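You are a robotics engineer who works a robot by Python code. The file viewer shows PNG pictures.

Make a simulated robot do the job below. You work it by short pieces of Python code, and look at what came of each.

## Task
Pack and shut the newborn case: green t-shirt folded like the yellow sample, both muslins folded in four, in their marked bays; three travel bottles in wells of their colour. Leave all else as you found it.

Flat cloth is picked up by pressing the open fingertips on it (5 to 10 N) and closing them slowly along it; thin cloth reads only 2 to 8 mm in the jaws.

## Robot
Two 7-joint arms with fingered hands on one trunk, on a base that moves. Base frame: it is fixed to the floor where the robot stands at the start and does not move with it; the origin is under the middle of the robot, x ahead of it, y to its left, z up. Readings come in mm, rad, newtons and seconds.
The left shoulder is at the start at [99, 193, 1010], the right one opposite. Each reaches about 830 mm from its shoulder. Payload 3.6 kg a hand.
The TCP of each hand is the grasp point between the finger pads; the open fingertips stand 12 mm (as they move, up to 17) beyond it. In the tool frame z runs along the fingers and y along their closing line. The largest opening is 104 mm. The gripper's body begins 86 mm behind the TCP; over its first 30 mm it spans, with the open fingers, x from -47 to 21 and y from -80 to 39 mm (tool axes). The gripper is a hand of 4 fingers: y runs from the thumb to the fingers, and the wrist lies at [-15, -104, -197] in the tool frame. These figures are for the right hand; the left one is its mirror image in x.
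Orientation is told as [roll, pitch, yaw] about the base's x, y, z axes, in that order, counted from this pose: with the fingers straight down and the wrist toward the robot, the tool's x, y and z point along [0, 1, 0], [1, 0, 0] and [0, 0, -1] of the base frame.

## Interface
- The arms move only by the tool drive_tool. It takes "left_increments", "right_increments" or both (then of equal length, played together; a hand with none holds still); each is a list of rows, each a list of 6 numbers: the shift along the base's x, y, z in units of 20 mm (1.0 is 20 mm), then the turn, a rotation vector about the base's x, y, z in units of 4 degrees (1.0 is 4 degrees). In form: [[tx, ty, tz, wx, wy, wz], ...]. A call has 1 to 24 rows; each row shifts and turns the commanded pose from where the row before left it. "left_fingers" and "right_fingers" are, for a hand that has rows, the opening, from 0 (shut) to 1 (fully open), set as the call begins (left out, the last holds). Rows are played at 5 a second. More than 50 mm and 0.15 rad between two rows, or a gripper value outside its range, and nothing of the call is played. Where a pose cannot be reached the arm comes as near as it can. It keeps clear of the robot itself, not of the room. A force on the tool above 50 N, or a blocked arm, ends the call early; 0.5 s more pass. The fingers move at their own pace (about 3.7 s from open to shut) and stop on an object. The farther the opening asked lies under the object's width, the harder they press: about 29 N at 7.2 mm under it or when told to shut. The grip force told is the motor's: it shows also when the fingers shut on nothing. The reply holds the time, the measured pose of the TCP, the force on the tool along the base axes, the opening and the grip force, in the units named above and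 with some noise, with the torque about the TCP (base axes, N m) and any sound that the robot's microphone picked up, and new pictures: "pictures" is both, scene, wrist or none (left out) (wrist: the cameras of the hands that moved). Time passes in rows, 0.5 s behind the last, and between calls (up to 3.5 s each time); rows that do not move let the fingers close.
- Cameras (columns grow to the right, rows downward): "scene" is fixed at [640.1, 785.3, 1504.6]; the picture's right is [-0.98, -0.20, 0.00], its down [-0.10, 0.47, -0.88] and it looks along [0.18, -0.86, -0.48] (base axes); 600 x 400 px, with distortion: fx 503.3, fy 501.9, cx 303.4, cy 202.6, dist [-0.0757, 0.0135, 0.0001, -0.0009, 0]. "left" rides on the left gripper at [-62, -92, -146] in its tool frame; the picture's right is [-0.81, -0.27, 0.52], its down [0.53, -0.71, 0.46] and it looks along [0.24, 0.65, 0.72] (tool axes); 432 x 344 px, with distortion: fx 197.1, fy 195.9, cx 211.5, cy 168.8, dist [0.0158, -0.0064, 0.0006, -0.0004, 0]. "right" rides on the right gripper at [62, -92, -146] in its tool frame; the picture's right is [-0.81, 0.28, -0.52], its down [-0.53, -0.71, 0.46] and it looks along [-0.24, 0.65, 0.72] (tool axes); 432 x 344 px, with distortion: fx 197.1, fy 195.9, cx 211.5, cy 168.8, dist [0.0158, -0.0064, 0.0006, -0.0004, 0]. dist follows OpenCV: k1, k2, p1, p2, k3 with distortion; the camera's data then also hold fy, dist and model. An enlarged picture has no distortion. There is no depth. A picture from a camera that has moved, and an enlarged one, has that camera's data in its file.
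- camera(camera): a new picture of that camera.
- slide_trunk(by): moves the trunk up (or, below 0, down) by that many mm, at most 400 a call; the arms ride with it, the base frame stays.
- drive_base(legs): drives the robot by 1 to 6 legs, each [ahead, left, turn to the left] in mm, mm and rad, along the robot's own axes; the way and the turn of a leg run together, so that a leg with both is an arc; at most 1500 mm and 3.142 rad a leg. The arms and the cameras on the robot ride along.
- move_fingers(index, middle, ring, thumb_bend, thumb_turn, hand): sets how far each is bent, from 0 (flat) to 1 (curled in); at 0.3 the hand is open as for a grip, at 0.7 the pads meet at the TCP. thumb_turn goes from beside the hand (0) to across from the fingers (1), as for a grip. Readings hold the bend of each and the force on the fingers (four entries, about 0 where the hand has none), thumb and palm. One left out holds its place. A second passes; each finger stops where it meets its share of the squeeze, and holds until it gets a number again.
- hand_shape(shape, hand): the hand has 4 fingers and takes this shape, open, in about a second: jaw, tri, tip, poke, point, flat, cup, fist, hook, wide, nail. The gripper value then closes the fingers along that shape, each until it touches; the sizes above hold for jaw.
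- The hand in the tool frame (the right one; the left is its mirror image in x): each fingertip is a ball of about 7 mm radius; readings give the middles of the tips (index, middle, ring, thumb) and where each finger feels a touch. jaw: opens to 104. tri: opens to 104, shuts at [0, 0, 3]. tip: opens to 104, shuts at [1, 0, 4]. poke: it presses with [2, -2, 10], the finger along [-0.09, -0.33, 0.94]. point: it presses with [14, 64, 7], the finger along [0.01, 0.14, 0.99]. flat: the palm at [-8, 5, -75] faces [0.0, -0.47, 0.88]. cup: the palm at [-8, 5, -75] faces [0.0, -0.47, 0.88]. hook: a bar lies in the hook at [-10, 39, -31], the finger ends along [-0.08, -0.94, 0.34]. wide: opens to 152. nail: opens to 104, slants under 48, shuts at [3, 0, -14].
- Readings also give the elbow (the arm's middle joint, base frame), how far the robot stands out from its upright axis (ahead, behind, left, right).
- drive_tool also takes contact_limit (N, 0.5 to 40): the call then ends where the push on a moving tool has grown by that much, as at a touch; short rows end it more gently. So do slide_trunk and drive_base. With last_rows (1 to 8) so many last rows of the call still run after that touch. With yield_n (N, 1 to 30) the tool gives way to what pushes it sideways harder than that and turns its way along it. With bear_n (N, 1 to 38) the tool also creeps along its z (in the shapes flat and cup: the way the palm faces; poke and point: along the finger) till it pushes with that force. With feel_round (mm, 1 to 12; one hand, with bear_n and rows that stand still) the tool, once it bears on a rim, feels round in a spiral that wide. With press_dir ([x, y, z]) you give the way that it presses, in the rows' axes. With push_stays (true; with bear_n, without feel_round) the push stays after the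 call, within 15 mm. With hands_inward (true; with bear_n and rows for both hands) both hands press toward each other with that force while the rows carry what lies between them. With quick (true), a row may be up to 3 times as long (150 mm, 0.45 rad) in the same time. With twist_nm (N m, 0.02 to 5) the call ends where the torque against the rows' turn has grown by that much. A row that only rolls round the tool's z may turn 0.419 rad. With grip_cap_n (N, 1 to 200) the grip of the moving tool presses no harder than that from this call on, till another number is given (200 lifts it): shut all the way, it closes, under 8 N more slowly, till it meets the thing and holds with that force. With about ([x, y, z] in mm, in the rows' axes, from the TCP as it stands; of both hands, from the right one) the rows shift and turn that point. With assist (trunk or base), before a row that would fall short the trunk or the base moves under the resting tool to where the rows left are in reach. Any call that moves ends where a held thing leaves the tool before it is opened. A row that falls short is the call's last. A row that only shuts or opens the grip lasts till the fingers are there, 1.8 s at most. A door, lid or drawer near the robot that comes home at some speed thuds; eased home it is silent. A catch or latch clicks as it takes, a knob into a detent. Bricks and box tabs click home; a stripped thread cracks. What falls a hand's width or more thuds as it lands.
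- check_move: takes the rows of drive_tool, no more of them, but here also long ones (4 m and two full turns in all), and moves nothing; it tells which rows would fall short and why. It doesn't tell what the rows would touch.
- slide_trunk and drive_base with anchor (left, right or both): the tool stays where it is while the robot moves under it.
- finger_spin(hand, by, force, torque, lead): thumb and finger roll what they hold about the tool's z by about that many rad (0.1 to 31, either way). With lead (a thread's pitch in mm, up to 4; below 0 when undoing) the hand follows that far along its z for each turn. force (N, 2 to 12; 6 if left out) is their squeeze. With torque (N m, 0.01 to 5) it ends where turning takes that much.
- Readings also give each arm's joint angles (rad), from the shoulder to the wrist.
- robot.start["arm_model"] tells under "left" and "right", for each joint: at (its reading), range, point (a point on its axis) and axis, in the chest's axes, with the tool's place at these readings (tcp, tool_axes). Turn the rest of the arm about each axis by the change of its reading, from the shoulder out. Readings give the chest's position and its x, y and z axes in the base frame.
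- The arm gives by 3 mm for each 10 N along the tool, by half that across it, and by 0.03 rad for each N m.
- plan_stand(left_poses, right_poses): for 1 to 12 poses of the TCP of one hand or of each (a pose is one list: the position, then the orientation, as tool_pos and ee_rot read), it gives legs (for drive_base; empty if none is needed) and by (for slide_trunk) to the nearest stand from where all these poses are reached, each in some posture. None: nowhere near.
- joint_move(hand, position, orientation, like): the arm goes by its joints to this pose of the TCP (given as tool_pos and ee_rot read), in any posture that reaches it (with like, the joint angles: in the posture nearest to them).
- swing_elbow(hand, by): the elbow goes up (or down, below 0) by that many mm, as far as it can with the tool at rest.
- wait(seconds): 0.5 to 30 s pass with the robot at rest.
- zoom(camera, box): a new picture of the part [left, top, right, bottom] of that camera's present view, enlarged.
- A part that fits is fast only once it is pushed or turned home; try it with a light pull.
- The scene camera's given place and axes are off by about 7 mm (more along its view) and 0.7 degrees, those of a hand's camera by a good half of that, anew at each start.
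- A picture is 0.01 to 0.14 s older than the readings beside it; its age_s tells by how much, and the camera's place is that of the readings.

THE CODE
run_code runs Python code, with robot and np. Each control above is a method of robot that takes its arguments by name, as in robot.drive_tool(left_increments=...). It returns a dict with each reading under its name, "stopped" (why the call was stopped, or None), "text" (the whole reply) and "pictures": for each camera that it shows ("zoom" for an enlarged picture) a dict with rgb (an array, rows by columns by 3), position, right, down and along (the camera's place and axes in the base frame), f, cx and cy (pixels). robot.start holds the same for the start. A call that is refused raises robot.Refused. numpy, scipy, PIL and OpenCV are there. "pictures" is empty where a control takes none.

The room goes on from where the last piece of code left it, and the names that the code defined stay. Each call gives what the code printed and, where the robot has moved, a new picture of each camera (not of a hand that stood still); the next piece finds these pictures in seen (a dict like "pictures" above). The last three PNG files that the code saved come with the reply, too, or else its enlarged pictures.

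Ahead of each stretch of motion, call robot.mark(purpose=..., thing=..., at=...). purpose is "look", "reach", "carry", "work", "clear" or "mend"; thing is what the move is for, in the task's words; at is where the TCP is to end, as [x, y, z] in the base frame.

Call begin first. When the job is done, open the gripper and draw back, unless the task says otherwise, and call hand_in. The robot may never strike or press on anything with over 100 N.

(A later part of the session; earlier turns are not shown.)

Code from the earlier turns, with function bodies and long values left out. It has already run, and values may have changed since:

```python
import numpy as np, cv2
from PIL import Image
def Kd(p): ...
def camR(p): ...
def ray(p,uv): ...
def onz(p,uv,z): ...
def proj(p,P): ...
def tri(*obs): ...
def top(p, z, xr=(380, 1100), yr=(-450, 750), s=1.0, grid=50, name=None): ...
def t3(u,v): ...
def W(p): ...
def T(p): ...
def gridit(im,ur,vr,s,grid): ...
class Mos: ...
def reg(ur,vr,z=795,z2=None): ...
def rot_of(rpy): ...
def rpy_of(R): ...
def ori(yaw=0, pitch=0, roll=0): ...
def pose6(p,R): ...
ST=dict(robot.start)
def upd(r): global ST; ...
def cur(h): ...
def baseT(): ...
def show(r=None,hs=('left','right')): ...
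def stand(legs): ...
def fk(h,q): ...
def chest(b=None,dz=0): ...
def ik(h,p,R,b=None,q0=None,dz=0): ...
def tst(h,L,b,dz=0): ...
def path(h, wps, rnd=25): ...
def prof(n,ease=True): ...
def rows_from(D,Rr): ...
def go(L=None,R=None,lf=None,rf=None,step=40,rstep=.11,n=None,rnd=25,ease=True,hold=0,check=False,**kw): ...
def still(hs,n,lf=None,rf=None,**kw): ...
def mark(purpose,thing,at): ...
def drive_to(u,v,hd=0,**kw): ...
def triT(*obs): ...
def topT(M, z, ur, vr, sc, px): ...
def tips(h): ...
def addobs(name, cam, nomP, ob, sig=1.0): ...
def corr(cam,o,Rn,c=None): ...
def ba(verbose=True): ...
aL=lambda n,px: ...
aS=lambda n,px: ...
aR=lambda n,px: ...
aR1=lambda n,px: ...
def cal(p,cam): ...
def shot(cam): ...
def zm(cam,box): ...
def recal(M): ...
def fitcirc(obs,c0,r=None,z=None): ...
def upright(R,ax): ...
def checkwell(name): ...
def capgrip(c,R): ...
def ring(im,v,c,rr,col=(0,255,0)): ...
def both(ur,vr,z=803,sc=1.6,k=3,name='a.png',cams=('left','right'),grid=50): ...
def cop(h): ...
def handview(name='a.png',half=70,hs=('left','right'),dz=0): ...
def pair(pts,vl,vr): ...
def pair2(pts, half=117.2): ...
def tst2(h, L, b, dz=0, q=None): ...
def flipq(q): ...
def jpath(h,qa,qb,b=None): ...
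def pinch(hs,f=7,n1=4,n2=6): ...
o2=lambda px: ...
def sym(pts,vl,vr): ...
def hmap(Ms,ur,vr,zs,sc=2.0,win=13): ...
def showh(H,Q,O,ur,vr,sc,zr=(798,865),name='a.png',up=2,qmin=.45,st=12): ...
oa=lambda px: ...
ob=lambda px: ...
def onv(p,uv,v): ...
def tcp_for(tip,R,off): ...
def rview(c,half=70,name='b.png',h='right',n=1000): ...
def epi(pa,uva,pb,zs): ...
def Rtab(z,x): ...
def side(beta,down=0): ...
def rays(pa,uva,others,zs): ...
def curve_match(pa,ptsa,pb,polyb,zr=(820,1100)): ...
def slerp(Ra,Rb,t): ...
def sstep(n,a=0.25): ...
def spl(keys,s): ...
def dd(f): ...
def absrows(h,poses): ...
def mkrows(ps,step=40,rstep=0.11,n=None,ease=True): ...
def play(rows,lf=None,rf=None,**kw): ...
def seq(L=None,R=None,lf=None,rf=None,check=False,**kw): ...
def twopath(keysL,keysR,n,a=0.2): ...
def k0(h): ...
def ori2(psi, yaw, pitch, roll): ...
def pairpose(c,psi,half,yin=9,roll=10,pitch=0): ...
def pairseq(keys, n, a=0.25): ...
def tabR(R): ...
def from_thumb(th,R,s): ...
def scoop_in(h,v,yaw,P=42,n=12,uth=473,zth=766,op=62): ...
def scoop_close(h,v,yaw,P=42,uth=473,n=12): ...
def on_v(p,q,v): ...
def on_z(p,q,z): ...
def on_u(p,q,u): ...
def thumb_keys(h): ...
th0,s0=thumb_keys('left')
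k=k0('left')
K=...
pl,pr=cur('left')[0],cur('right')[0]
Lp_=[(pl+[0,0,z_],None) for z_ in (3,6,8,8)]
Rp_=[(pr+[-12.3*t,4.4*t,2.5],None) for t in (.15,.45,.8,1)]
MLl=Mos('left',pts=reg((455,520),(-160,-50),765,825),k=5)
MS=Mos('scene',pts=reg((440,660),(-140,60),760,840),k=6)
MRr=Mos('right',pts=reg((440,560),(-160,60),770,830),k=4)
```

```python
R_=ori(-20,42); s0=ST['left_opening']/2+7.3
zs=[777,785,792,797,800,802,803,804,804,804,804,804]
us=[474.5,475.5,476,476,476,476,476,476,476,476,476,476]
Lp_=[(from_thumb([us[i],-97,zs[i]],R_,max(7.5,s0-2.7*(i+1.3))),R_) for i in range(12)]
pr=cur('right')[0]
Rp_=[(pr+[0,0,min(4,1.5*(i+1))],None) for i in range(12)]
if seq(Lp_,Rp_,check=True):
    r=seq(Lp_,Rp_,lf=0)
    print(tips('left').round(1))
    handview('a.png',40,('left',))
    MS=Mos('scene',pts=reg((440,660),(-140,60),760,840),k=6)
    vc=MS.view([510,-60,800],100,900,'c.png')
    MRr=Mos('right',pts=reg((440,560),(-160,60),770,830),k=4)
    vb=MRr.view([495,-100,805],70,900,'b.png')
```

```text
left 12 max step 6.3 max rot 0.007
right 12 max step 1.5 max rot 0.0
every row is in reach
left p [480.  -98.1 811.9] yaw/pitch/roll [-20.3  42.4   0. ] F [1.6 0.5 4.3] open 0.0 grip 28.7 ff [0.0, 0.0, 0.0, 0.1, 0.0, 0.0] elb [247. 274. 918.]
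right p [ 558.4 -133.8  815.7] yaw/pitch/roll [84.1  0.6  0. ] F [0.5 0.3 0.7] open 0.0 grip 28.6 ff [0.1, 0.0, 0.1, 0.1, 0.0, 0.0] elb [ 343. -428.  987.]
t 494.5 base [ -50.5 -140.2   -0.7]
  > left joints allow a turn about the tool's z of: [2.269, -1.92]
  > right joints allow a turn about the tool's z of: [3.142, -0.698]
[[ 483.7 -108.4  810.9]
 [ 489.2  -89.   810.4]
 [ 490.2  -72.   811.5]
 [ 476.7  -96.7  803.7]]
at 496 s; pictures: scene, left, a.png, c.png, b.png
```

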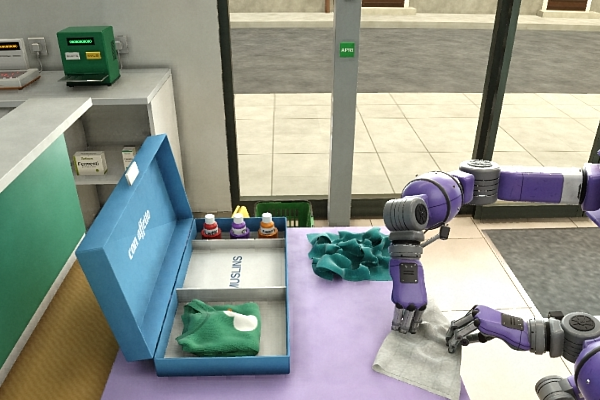

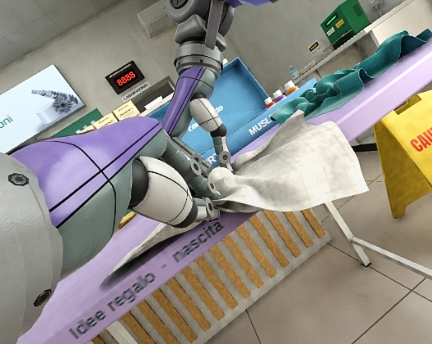

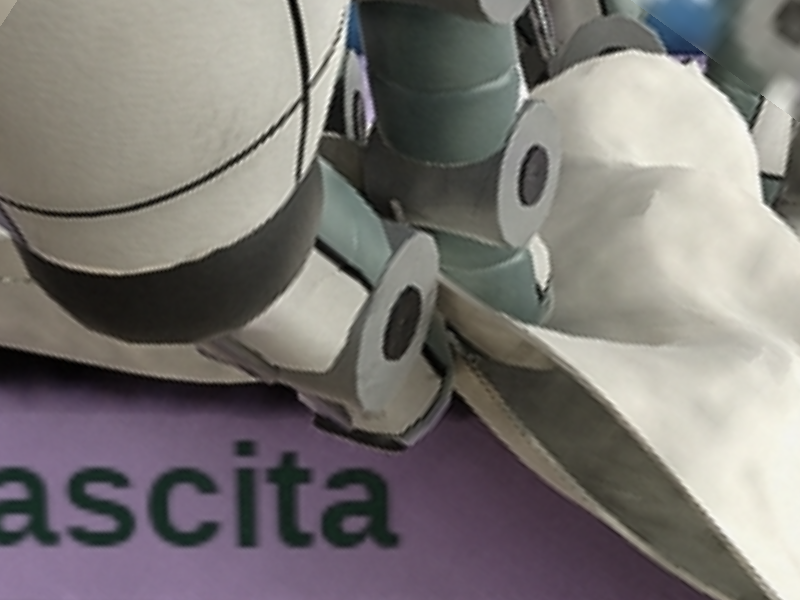

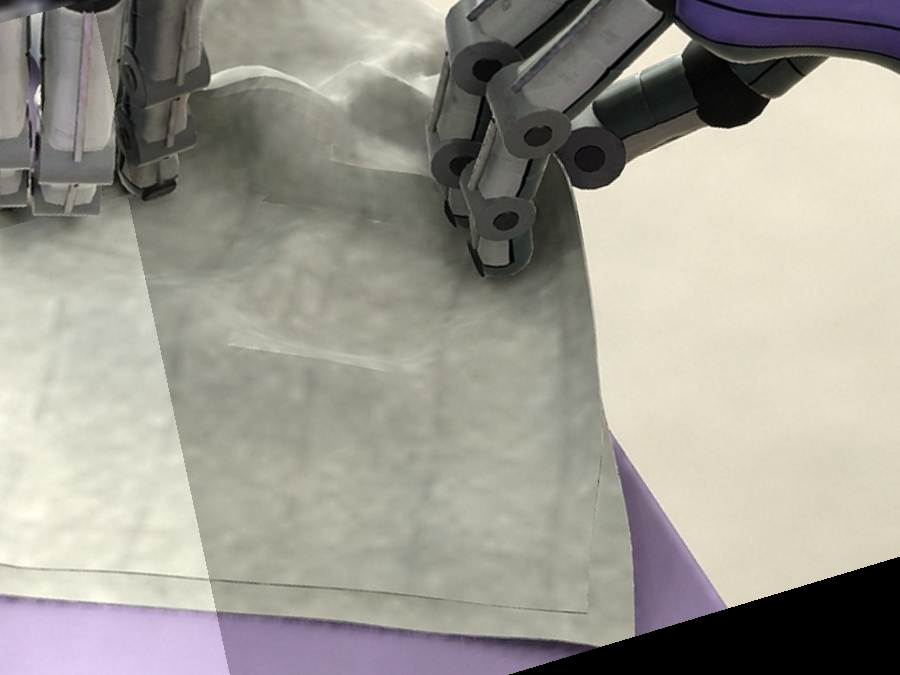

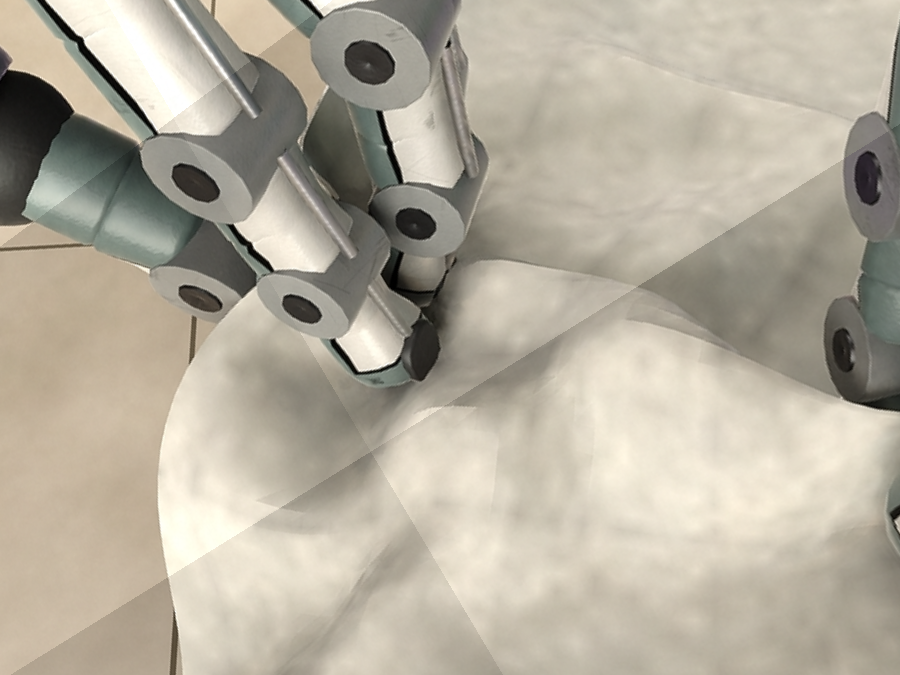

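```python
mark('work','white muslin',[478,-242,1030])
def duo(keys,n,a=0.2):
    # keys: s,u,v,z,psi,dist,Lyaw_rel,Lpitch,Ryaw_rel,Rpitch,dzL
    K=spl(keys,sstep(n,a)); L_=[];R_=[]
    for k in K:
        c=k[:3]; ps=np.radians(k[3]); l=np.array([-np.sin(ps),np.cos(ps),0])
        L_.append((c+l*k[4]/2+[0,0,k[9]/2],ori(k[3]+k[5],k[6]))); R_.append((c-l*k[4]/2-[0,0,k[9]/2],ori(k[3]+k[7],k[8])))
    return L_,R_
def duo0():
    pl,pr=cur('left')[0],cur('right')[0]; d=pl-pr; ps=np.degrees(np.arctan2(-d[0],d[1])); kl,kr=k0('left'),k0('right')
    return [0,*((pl+pr)/2),ps,np.hypot(d[0],d[1]),kl[4]-ps,kl[5],kr[4]-ps,kr[5],d[2]]
print(np.round(duo0(),1))
keys=[duo0(),[.2,522,-118,850,65,98,-85,40,15,0,-2],[.55,520,-128,945,58,102,-83,32,10,0,0],[.8,500,-160,1010,30,102,-80,25,8,0,0],[1,478,-192,1030,0,102,-78,22,8,-3,0]]
A=duo(keys,22)
if seq(*A,check=True):
    r=seq(*A)
    MS=Mos('scene',pts=reg((420,540),(-300,-90),840,1050),k=5)
    vc=MS.view([478,-192,950],130,900,'c.png')
    MLl=Mos('left',pts=reg((420,540),(-300,-90),850,1040),k=3)
    va=MLl.view([478,-192,950],130,900,'a.png')
    MRr=Mos('right',pts=reg((420,540),(-300,-90),850,1040),k=3)
    vb=MRr.view([478,-192,950],130,900,'b.png')
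```

```text
[ 0.000e+00  5.192e+02 -1.159e+02  8.138e+02  6.550e+01  8.610e+01
 -8.580e+01  4.240e+01  1.860e+01  6.000e-01 -3.800e+00]
left 22 max step 16.6 max rot 0.125
right 22 max step 22.1 max rot 0.137
every row is in reach
left p [ 478.2 -140.9 1029.7] yaw/pitch/roll [-78.   21.8   0.1] F [-0.2 -1.2 -0.1] open 0.0 grip 29.4 ff [0.0, 0.0, 0.0, 0.0, 0.0, 0.1] elb [ 298.  236. 1049.]
right p [ 478.  -242.8 1030.2] yaw/pitch/roll [ 8.  -3.2  0. ] F [ 0.5  1.7 -0.4] open 0.0 grip 28.9 ff [0.0, 0.0, 0.0, 0.0, 0.1, 0.0] elb [ 273. -514. 1127.]
t 500.7 base [ -50.5 -140.2   -0.7]
  > left joints allow a turn about the tool's z of: [1.745, -3.665]
  > right joints allow a turn about the tool's z of: [1.396, -2.094]
at 501 s; pictures: scene, right, left, c.png, a.png, b.png
```

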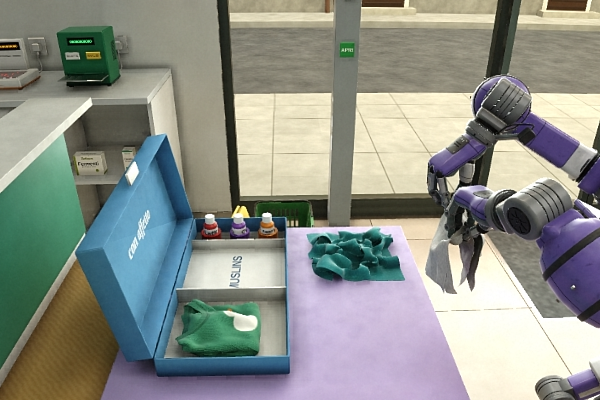

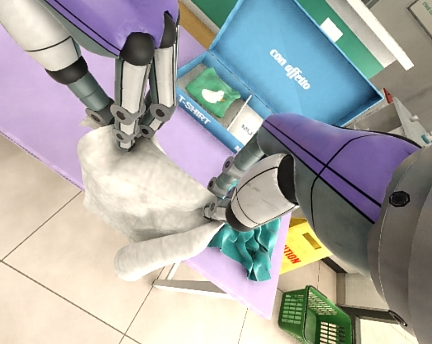

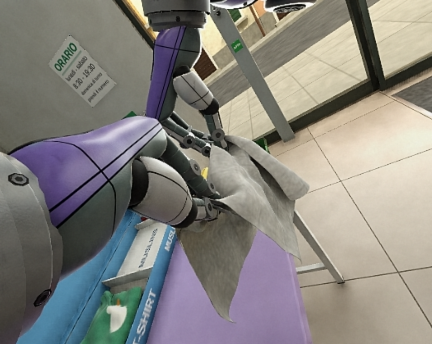

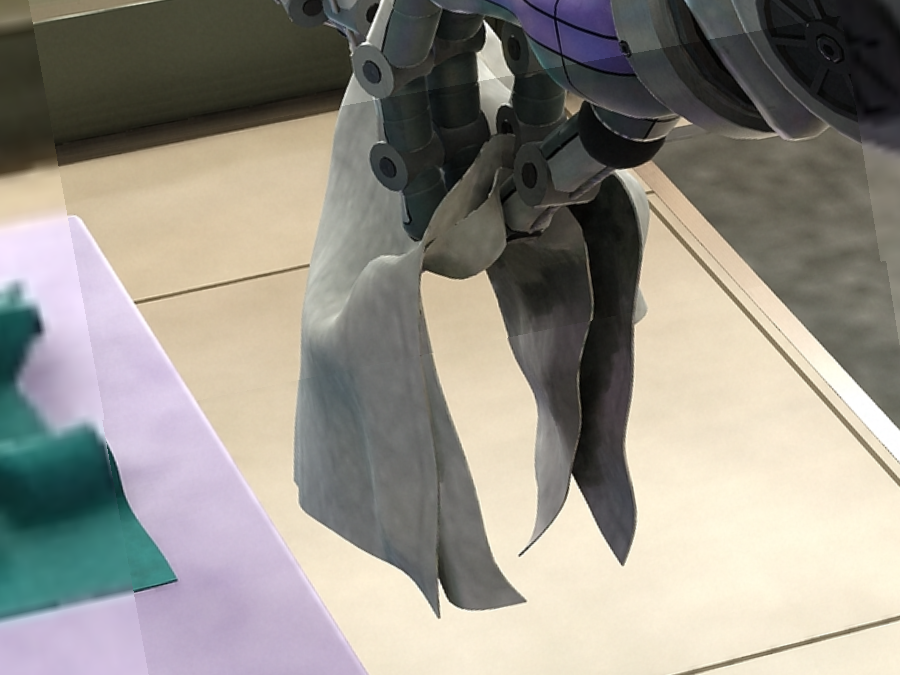

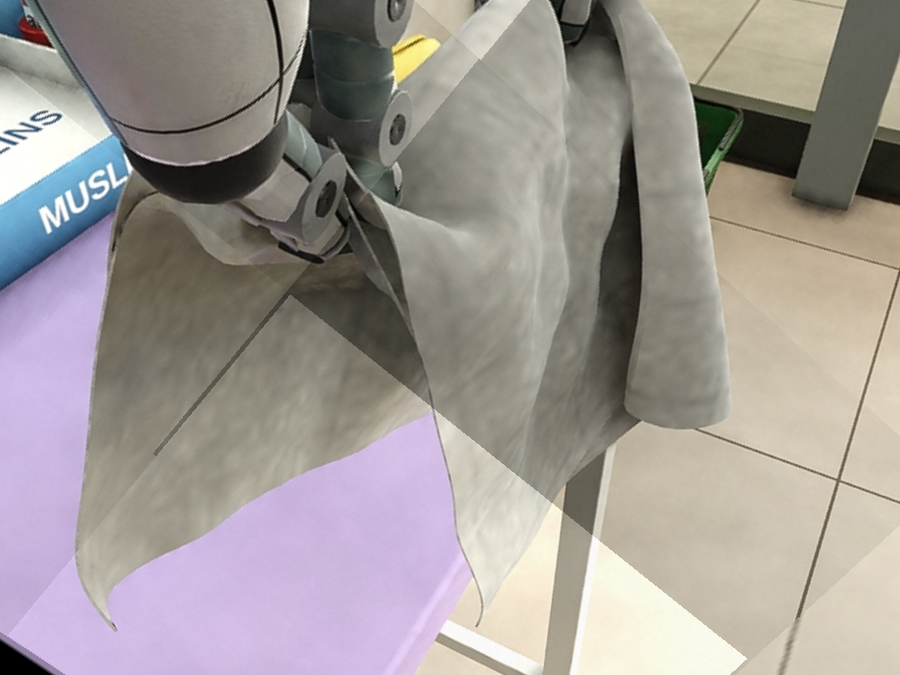

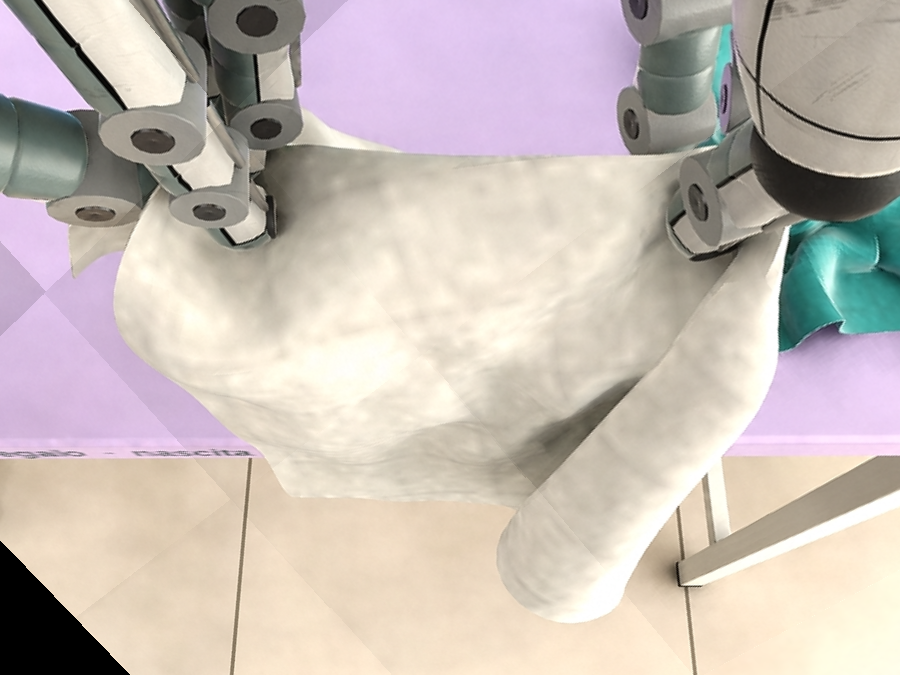

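```python
import inspect
print(baseT(), cur('left'), cur('right'))
```

```text
[ -50.48687855 -140.17294709   -0.72090026] (array([ 478.21885555, -140.8847976 , 1029.7       ]), array([[ 0.89625589,  0.41127699,  0.16606211],
       [ 0.44353347, -0.83262791, -0.33167578],
       [ 0.00185733,  0.37092047, -0.92866278]])) (array([ 478.04074638, -242.79852718, 1030.2       ]), array([[-3.79263316e-01,  9.23838312e-01, -5.17890937e-02],
       [ 9.25288786e-01,  3.78668787e-01, -2.12276467e-02],
       [ 1.73472348e-18, -5.59707353e-02, -9.98432410e-01]]))
at 501 s; pictures: none, as the robot has not moved
```

```python
ims=[robot.camera(camera=c)['pictures'][c]['rgb'] for c in ('scene','left','right')]
Image.fromarray(ims[0]).resize((1200,800)).save('a.png')
Image.fromarray(np.hstack(ims[1:])).resize((1728,688)).save('b.png')
M=Mos('scene',pts=reg((400,650),(-330,-60),830,1050),k=4)
Image.fromarray(M.view([478,-190,950],200,800)['rgb']).save('c.png')
```

```text
at 501 s; pictures: a.png, b.png, c.png
```

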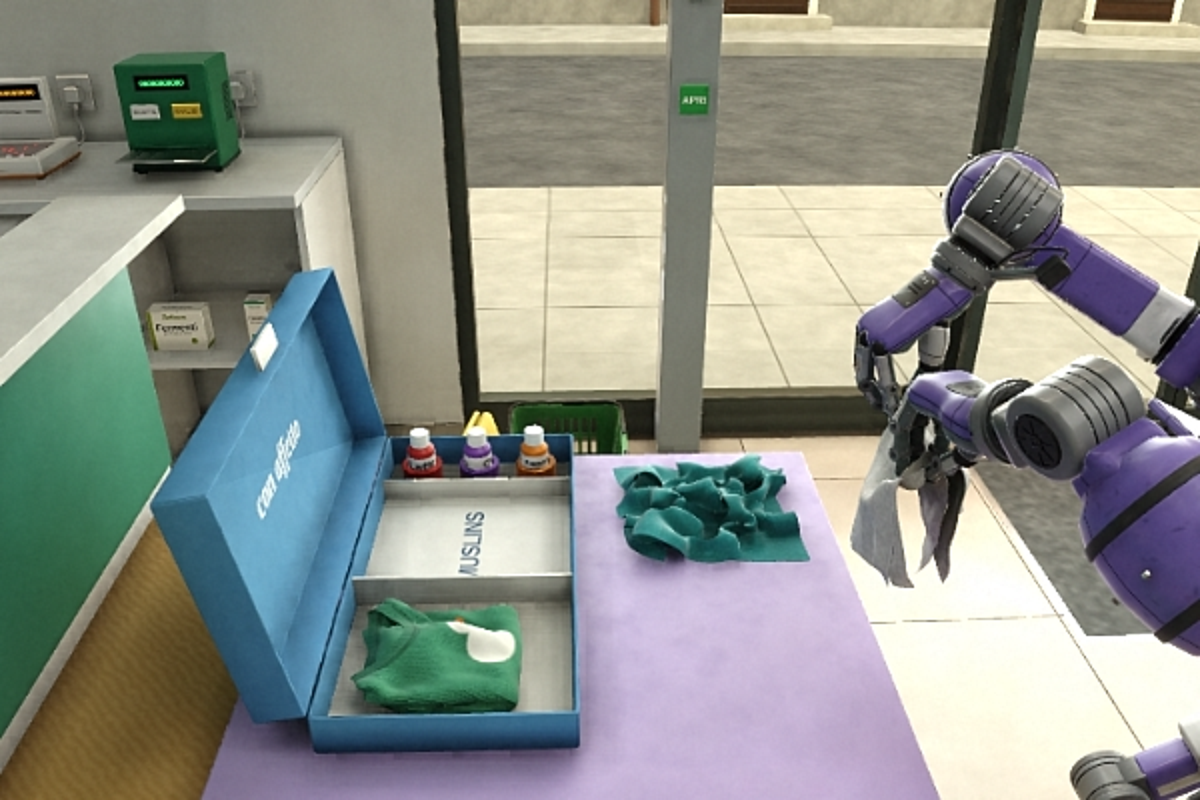

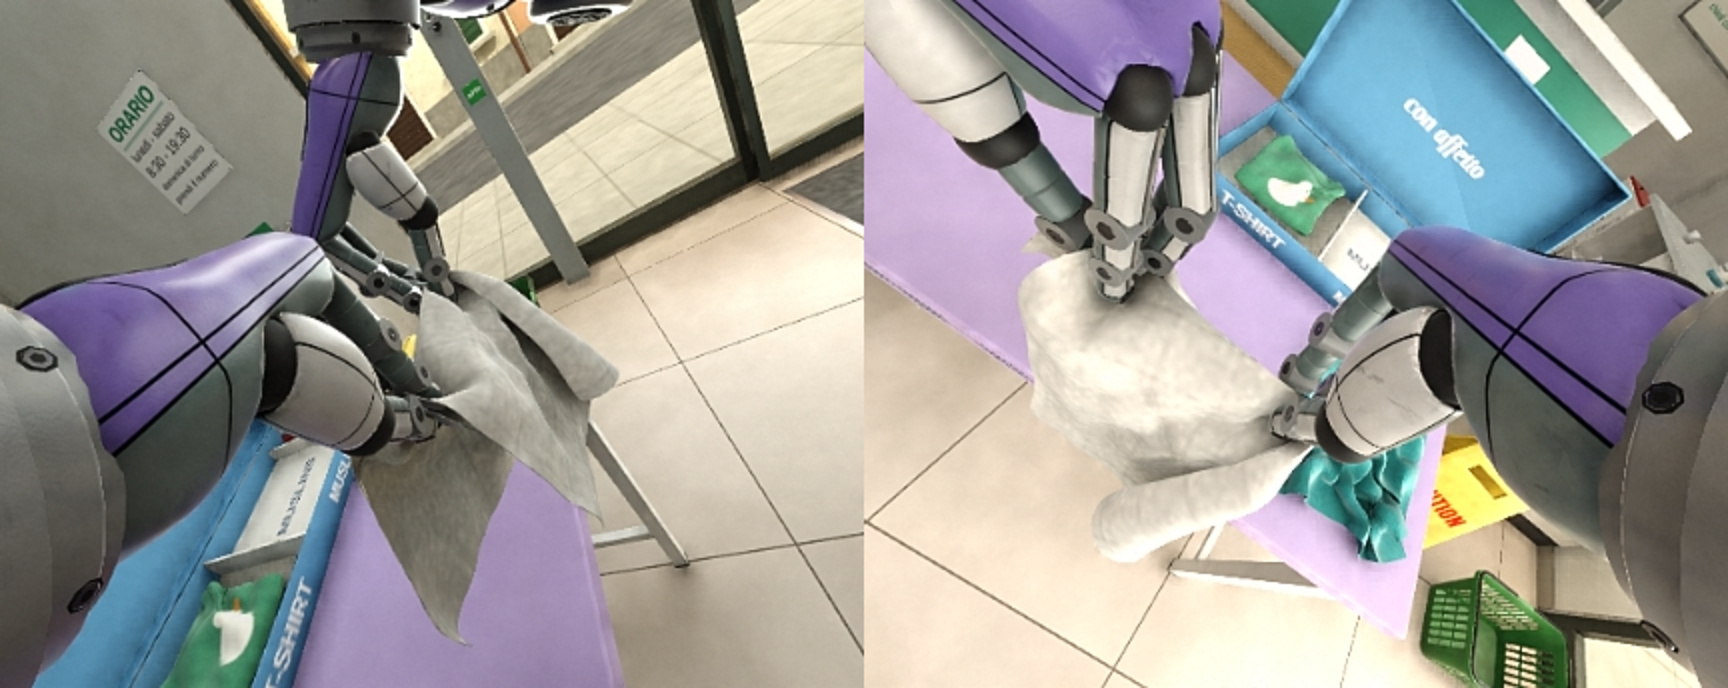

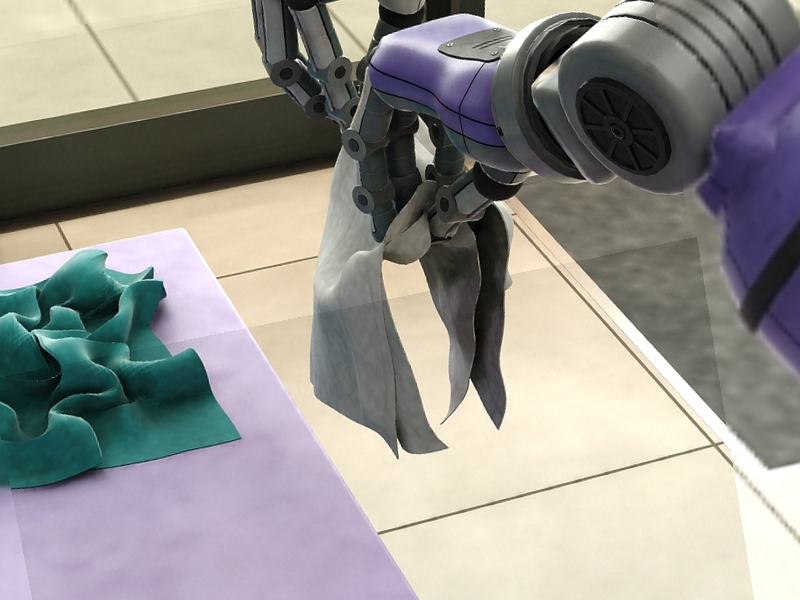

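```python
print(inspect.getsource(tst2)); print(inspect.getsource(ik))
for b in [(245,-297),(265,-297),(290,-297),(305,-297)]:
    print(b)
    tst2('left',[((980,-298,822),(-75,22)),((980,-298,822),(-65,22)),((900,-298,930),(-78,22)),((770,-298,985),(-78,22))],b)
    tst2('right',[((980,-400,822),(8,10)),((900,-400,930),(8,5)),((770,-400,985),(8,-3))],b)
```

```text
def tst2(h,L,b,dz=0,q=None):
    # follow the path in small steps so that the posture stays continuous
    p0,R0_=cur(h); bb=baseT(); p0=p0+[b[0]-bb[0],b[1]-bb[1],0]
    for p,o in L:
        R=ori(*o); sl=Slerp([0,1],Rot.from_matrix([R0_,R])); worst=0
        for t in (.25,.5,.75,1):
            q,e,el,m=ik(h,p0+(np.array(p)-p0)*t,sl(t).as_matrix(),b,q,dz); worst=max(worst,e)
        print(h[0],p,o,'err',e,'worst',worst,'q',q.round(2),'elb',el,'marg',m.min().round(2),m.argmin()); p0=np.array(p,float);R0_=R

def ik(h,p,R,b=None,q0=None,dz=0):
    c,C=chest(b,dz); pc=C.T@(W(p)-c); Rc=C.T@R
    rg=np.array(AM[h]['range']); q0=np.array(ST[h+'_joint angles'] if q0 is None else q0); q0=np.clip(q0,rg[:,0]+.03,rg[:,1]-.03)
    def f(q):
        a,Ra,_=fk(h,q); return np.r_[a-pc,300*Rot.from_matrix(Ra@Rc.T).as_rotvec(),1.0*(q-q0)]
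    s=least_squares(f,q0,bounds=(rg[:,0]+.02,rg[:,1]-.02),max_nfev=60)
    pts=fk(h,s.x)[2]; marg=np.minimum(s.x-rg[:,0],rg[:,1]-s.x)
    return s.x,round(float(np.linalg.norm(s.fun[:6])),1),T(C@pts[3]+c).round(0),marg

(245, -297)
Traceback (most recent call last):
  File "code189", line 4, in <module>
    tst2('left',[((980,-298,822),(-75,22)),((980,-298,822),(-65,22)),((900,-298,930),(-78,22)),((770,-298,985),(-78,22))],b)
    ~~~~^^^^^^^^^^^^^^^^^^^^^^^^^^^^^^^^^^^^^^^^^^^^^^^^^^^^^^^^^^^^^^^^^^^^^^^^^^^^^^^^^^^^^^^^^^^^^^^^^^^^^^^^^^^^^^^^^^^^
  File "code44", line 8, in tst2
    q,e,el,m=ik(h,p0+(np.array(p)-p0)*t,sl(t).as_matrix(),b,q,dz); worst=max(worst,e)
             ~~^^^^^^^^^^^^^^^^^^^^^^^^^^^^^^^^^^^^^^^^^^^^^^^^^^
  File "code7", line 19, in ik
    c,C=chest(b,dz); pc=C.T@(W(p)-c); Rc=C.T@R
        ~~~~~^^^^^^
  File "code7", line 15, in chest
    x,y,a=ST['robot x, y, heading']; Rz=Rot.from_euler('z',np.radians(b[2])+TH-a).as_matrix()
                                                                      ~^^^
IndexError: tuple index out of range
at 501 s; pictures: none, as the robot has not moved
```

```python
for b in [(245,-297,0),(270,-297,0),(295,-297,0)]:
    print(b)
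    tst2('left',[((770,-298,985),(-78,22)),((900,-298,930),(-78,22)),((980,-298,822),(-75,22)),((980,-298,822),(-60,22))],b)
    tst2('right',[((770,-400,985),(8,-3)),((900,-400,930),(8,5)),((980,-400,822),(8,10))],b)
```

```text
(245, -297, 0)
l (770, -298, 985) (-78, 22) err 0.0 worst 0 q [ 2.25  0.76 -1.23  1.77  2.02 -0.95 -0.38] elb [ 587.   89. 1027.] marg 0.71 0
l (900, -298, 930) (-78, 22) err 0.0 worst 0 q [ 2.16  0.46 -1.21  1.11  2.09 -1.09 -0.84] elb [ 634.    8. 1002.] marg 0.77 4
l (980, -298, 822) (-75, 22) err 5.8 worst 5.8 q [ 2.11  0.05 -1.14  0.2   2.14 -1.21 -1.39] elb [ 655. -118.  987.] marg 0.16 3
l (980, -298, 822) (-60, 22) err 0.0 worst 0 q [ 2.03  0.34 -1.29  0.88  1.97 -0.79 -0.82] elb [642. -28. 960.] marg 0.74 1
r (770, -400, 985) (8, -3) err 0.0 worst 0 q [ 2.61  0.75 -1.44  1.95  1.46 -1.54  1.07] elb [ 571. -683. 1106.] marg 0.36 0
r (900, -400, 930) (8, 5) err 0.0 worst 0 q [ 2.44  0.64 -1.54  1.62  1.19 -1.24  0.91] elb [ 604. -654. 1068.] marg 0.52 0
r (980, -400, 822) (8, 10) err 0.0 worst 0 q [ 2.23  0.53 -1.62  1.34  0.98 -0.93  0.89] elb [ 627. -623. 1009.] marg 0.74 0
(270, -297, 0)
l (770, -298, 985) (-78, 22) err 0.0 worst 0 q [ 2.26  0.81 -1.23  1.88  1.99 -0.91 -0.31] elb [ 602.  101. 1029.] marg 0.63 3
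l (900, -298, 930) (-78, 22) err 0.0 worst 0 q [ 2.15  0.54 -1.22  1.28  2.07 -1.03 -0.75] elb [649.  31. 999.] marg 0.79 4
l (980, -298, 822) (-75, 22) err 0.0 worst 0 q [ 2.03  0.26 -1.19  0.68  2.1  -1.07 -1.16] elb [672. -50. 961.] marg 0.65 3
l (980, -298, 822) (-60, 22) err 0.0 worst 0 q [ 2.02  0.44 -1.33  1.09  1.91 -0.72 -0.68] elb [657.   2. 958.] marg 0.84 1
r (770, -400, 985) (8, -3) err 0.0 worst 0 q [ 2.63  0.78 -1.43  2.04  1.48 -1.56  1.13] elb [ 588. -691. 1108.] marg 0.34 0
r (900, -400, 930) (8, 5) err 0.0 worst 0 q [ 2.45  0.69 -1.54  1.74  1.18 -1.28  0.97] elb [ 620. -667. 1070.] marg 0.51 0
r (980, -400, 822) (8, 10) err 0.0 worst 0 q [ 2.24  0.59 -1.62  1.48  0.93 -0.97  0.98] elb [ 643. -640. 1011.] marg 0.73 0
(295, -297, 0)
l (770, -298, 985) (-78, 22) err 0.0 worst 0 q [ 2.28  0.85 -1.23  1.99  1.97 -0.89 -0.23] elb [ 618.  111. 1031.] marg 0.53 3
l (900, -298, 930) (-78, 22) err 0.0 worst 0 q [ 2.14  0.61 -1.23  1.43  2.05 -0.98 -0.67] elb [664.  50. 997.] marg 0.82 4
l (980, -298, 822) (-75, 22) err 0.0 worst 0 q [ 1.99  0.39 -1.22  0.95  2.07 -0.99 -1.03] elb [686. -13. 951.] marg 0.79 1
l (980, -298, 822) (-60, 22) err 0.0 worst 0 q [ 2.02  0.52 -1.37  1.27  1.84 -0.66 -0.55] elb [672.  26. 959.] marg 0.93 1
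r (770, -400, 985) (8, -3) err 0.0 worst 0 q [ 2.65  0.81 -1.41  2.13  1.51 -1.59  1.19] elb [ 606. -697. 1110.] marg 0.32 0
r (900, -400, 930) (8, 5) err 0.0 worst 0 q [ 2.47  0.73 -1.54  1.85  1.18 -1.31  1.04] elb [ 637. -678. 1071.] marg 0.5 0
r (980, -400, 822) (8, 10) err 0.0 worst 0 q [ 2.24  0.64 -1.63  1.61  0.89 -1.02  1.05] elb [ 660. -655. 1013.] marg 0.72 0
at 501 s; pictures: none, as the robot has not moved
```

```python
vw=M.view([478,-190,950],200,800)
for px in [(398,458),(447,448),(441,424),(499,430)]:
    print(px,[on_v(vw,px,v).round(0) for v in (-120,-145)])
for px in [(312,385),(512,285)]:
    print(px,[on_v(vw,px,v).round(0) for v in (-250,-270)])
print(duo0())
```

```text
(398, 458) [array([ 508., -120.,  909.]), array([ 498., -145.,  888.])]
(447, 448) [array([ 483., -120.,  907.]), array([ 471., -145.,  887.])]
(441, 424) [array([ 486., -120.,  923.]), array([ 475., -145.,  903.])]
(499, 430) [array([ 455., -120.,  910.]), array([ 443., -145.,  890.])]
(312, 385) [array([ 504., -250.,  866.]), array([ 497., -270.,  852.])]
(512, 285) [array([ 386., -250.,  901.]), array([ 376., -270.,  887.])]
[0, np.float64(478.12980096688625), np.float64(-191.84166238689056), np.float64(1029.95), np.float64(-0.10013266604210079), np.float64(101.91388521688299), np.float64(-77.91277415250548), np.float64(21.772396214971277), np.float64(8.088190896631124), np.float64(-3.2085636527326256), np.float64(-0.5)]
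at 501 s; pictures: none, as the robot has not moved
```

```python
mark('carry','white muslin',[770,-344,1030])
r=drive_to(243,-298,0)
print(np.round(duo0(),1))
M=Mos('scene',pts=reg((650,900),(-450,-250),800,1050),k=4)
vw=M.view([770,-345,930],200,800); Image.fromarray(vw['rgb']).save('c.png')
```

```text
left p [ 772.3 -289.9 1029. ] yaw/pitch/roll [-76.8  21.7   0.1] F [-0.2 -1.   0.2] open 0.0 grip 29.2 ff [0.0, 0.0, 0.0, 0.1, 0.1, 0.0] elb [ 585.   84. 1049.]
right p [ 773.7 -391.5 1029.7] yaw/pitch/roll [ 9.  -3.2 -0. ] F [ 0.5  1.4 -0.4] open 0.0 grip 29.0 ff [0.0, 0.0, 0.0, 0.1, 0.1, 0.0] elb [ 574. -667. 1127.]
t 503.9 base [ 2.429e+02 -3.000e+02  2.000e-01]
[ 0.0000e+00  7.7300e+02 -3.4070e+02  1.0294e+03  8.0000e-01  1.0160e+02
 -7.7600e+01  2.1700e+01  8.3000e+00 -3.2000e+00 -7.0000e-01]
at 505 s; pictures: scene, right, left, c.png
```

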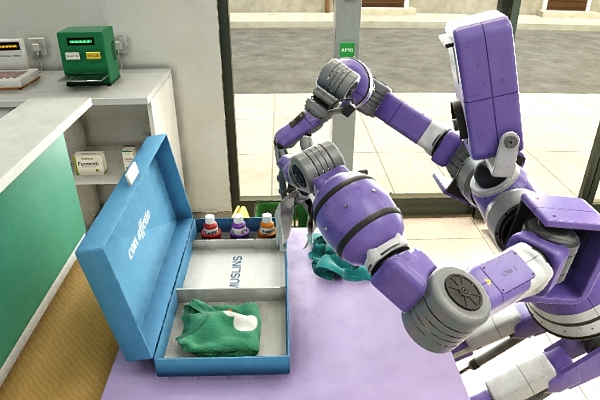

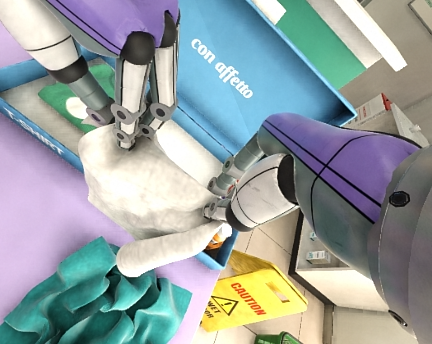

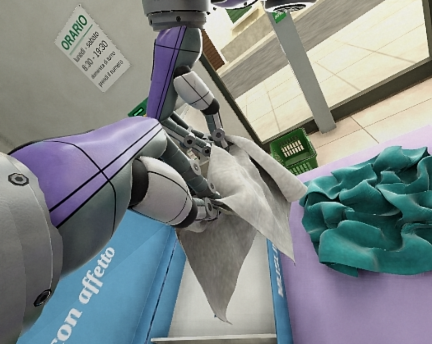

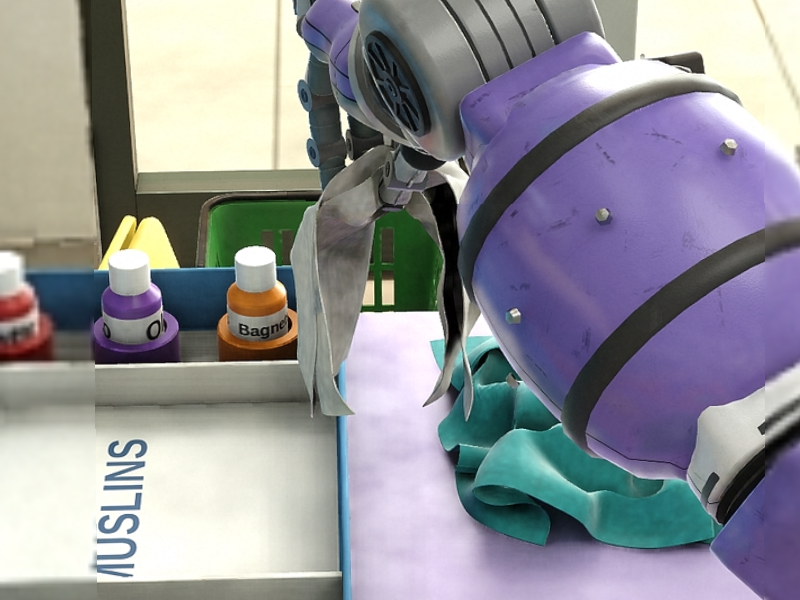

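```python
k=duo0()
keys=[k,
 [.10,757,-342,1003,0,102,-77,22,8,-3,0],
 [.20,757,-343,974,0,102,-77,22,8,-3,0],
 [.32,797,-344,965,0,102,-76,22,8,0,0],
 [.48,856,-344,953,0,103,-75,22,8,4,0],
 [.64,906,-344,922,0,103,-73,22,8,8,0],
 [.78,942,-344,884,0,104,-71,21,8,10,0],
 [.90,967,-344,850,0,104,-69,20,8,10,0],
 [1,980,-344,826,0,105,-68,19,8,10,0]]
L_,R_=duo(keys,24)
ok=seq(L_,R_,check=True)
if ok:
    mark('carry','white muslin',[980,-344,826])
    r=seq(L_,R_)
    handview('a.png',half=150)
    M=Mos('scene',pts=reg((780,1040),(-450,-250),800,900),k=4)
    vw=M.view([900,-345,830],170,800); Image.fromarray(vw['rgb']).save('c.png')
```

```text
left 24 max step 21.6 max rot 0.017
right 24 max step 21.6 max rot 0.028
every row is in reach
left p [ 979.1 -292.   826.5] yaw/pitch/roll [-68.   19.3   0.1] F [-0.7 -2.7  0.9] open 0.0 grip 29.1 ff [0.0, 0.1, 0.0, 0.0, 0.0, 0.0] elb [649. -72. 973.]
right p [ 980.3 -396.1  829.5] yaw/pitch/roll [ 8.1 10.1 -0. ] F [0.2 2.4 5.1] open 0.0 grip 28.9 ff [0.0, 0.0, 0.0, 0.1, 0.0, 0.0] elb [ 628. -620. 1012.]
t 510.9 base [ 2.433e+02 -3.002e+02  2.000e-01]
  > left joints allow a turn about the tool's z of: [0.0, -0.524]
  > right joints allow a turn about the tool's z of: [1.396, -1.222]
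at 511 s; pictures: scene, right, left, a.png, c.png
```

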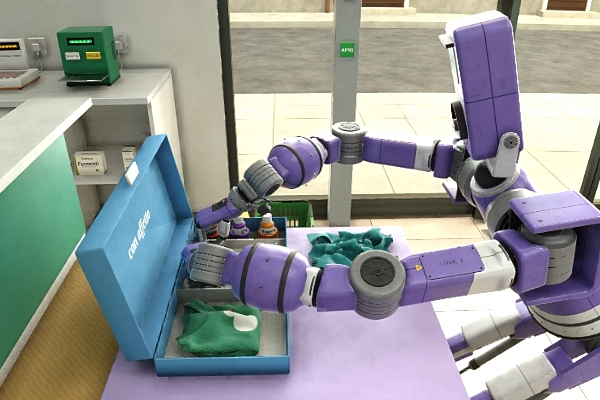

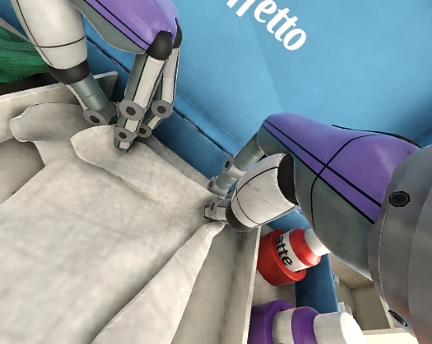

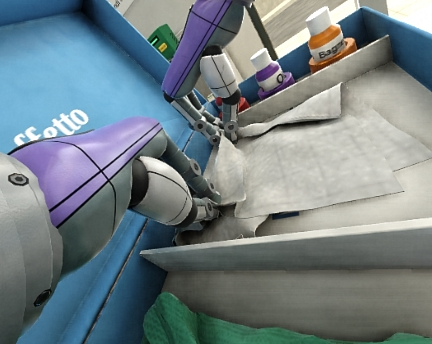

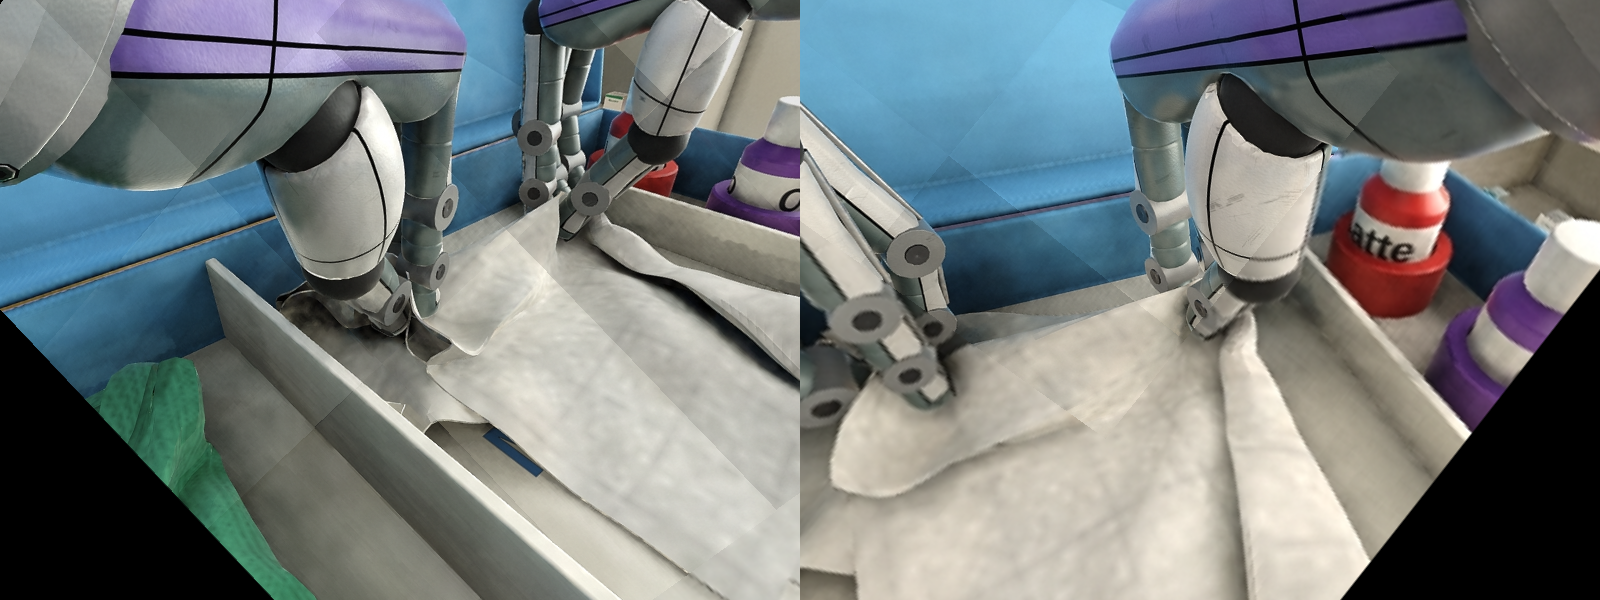

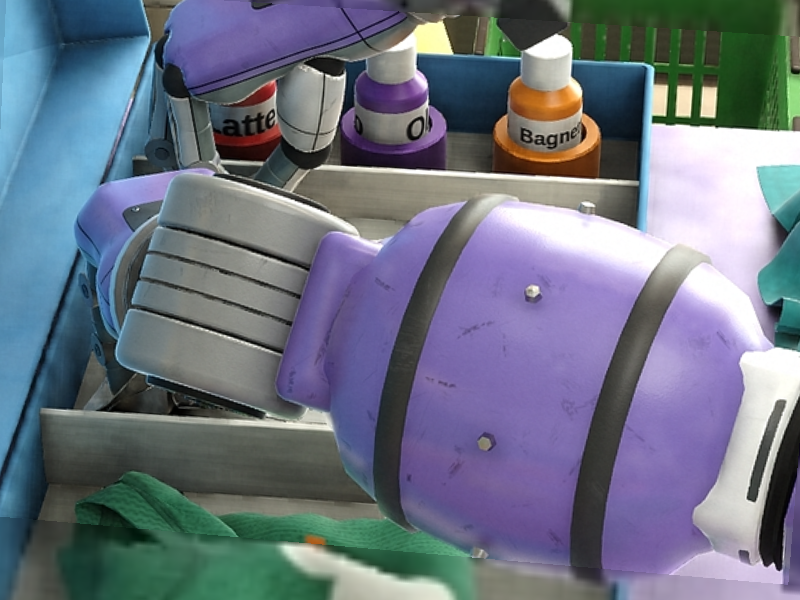

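```python
Ms=both((790,1040),(-460,-235),z=808,sc=3.2,k=4,name='a.png')
ML=Mos('left',pts=reg((900,1030),(-340,-250),804,830),k=3)
vl=ML.view([965,-285,810],70,900); 
MR=Mos('right',pts=reg((880,1030),(-340,-250),804,830),k=3)
vr=MR.view([950,-285,810],80,900)
Image.fromarray(np.hstack([vl['rgb'],vr['rgb']])).save('b.png')
print(ST['right_finger forces'], [k for k in ST if 'touch' in k or 'feel' in k], cop('right'))
```

```text
[0.0, 0.0, 0.0, 0.1, 0.0, 0.0] ['right_touch', 'left_touch'] [-13.1 -39.1]
at 511 s; pictures: a.png, b.png
```

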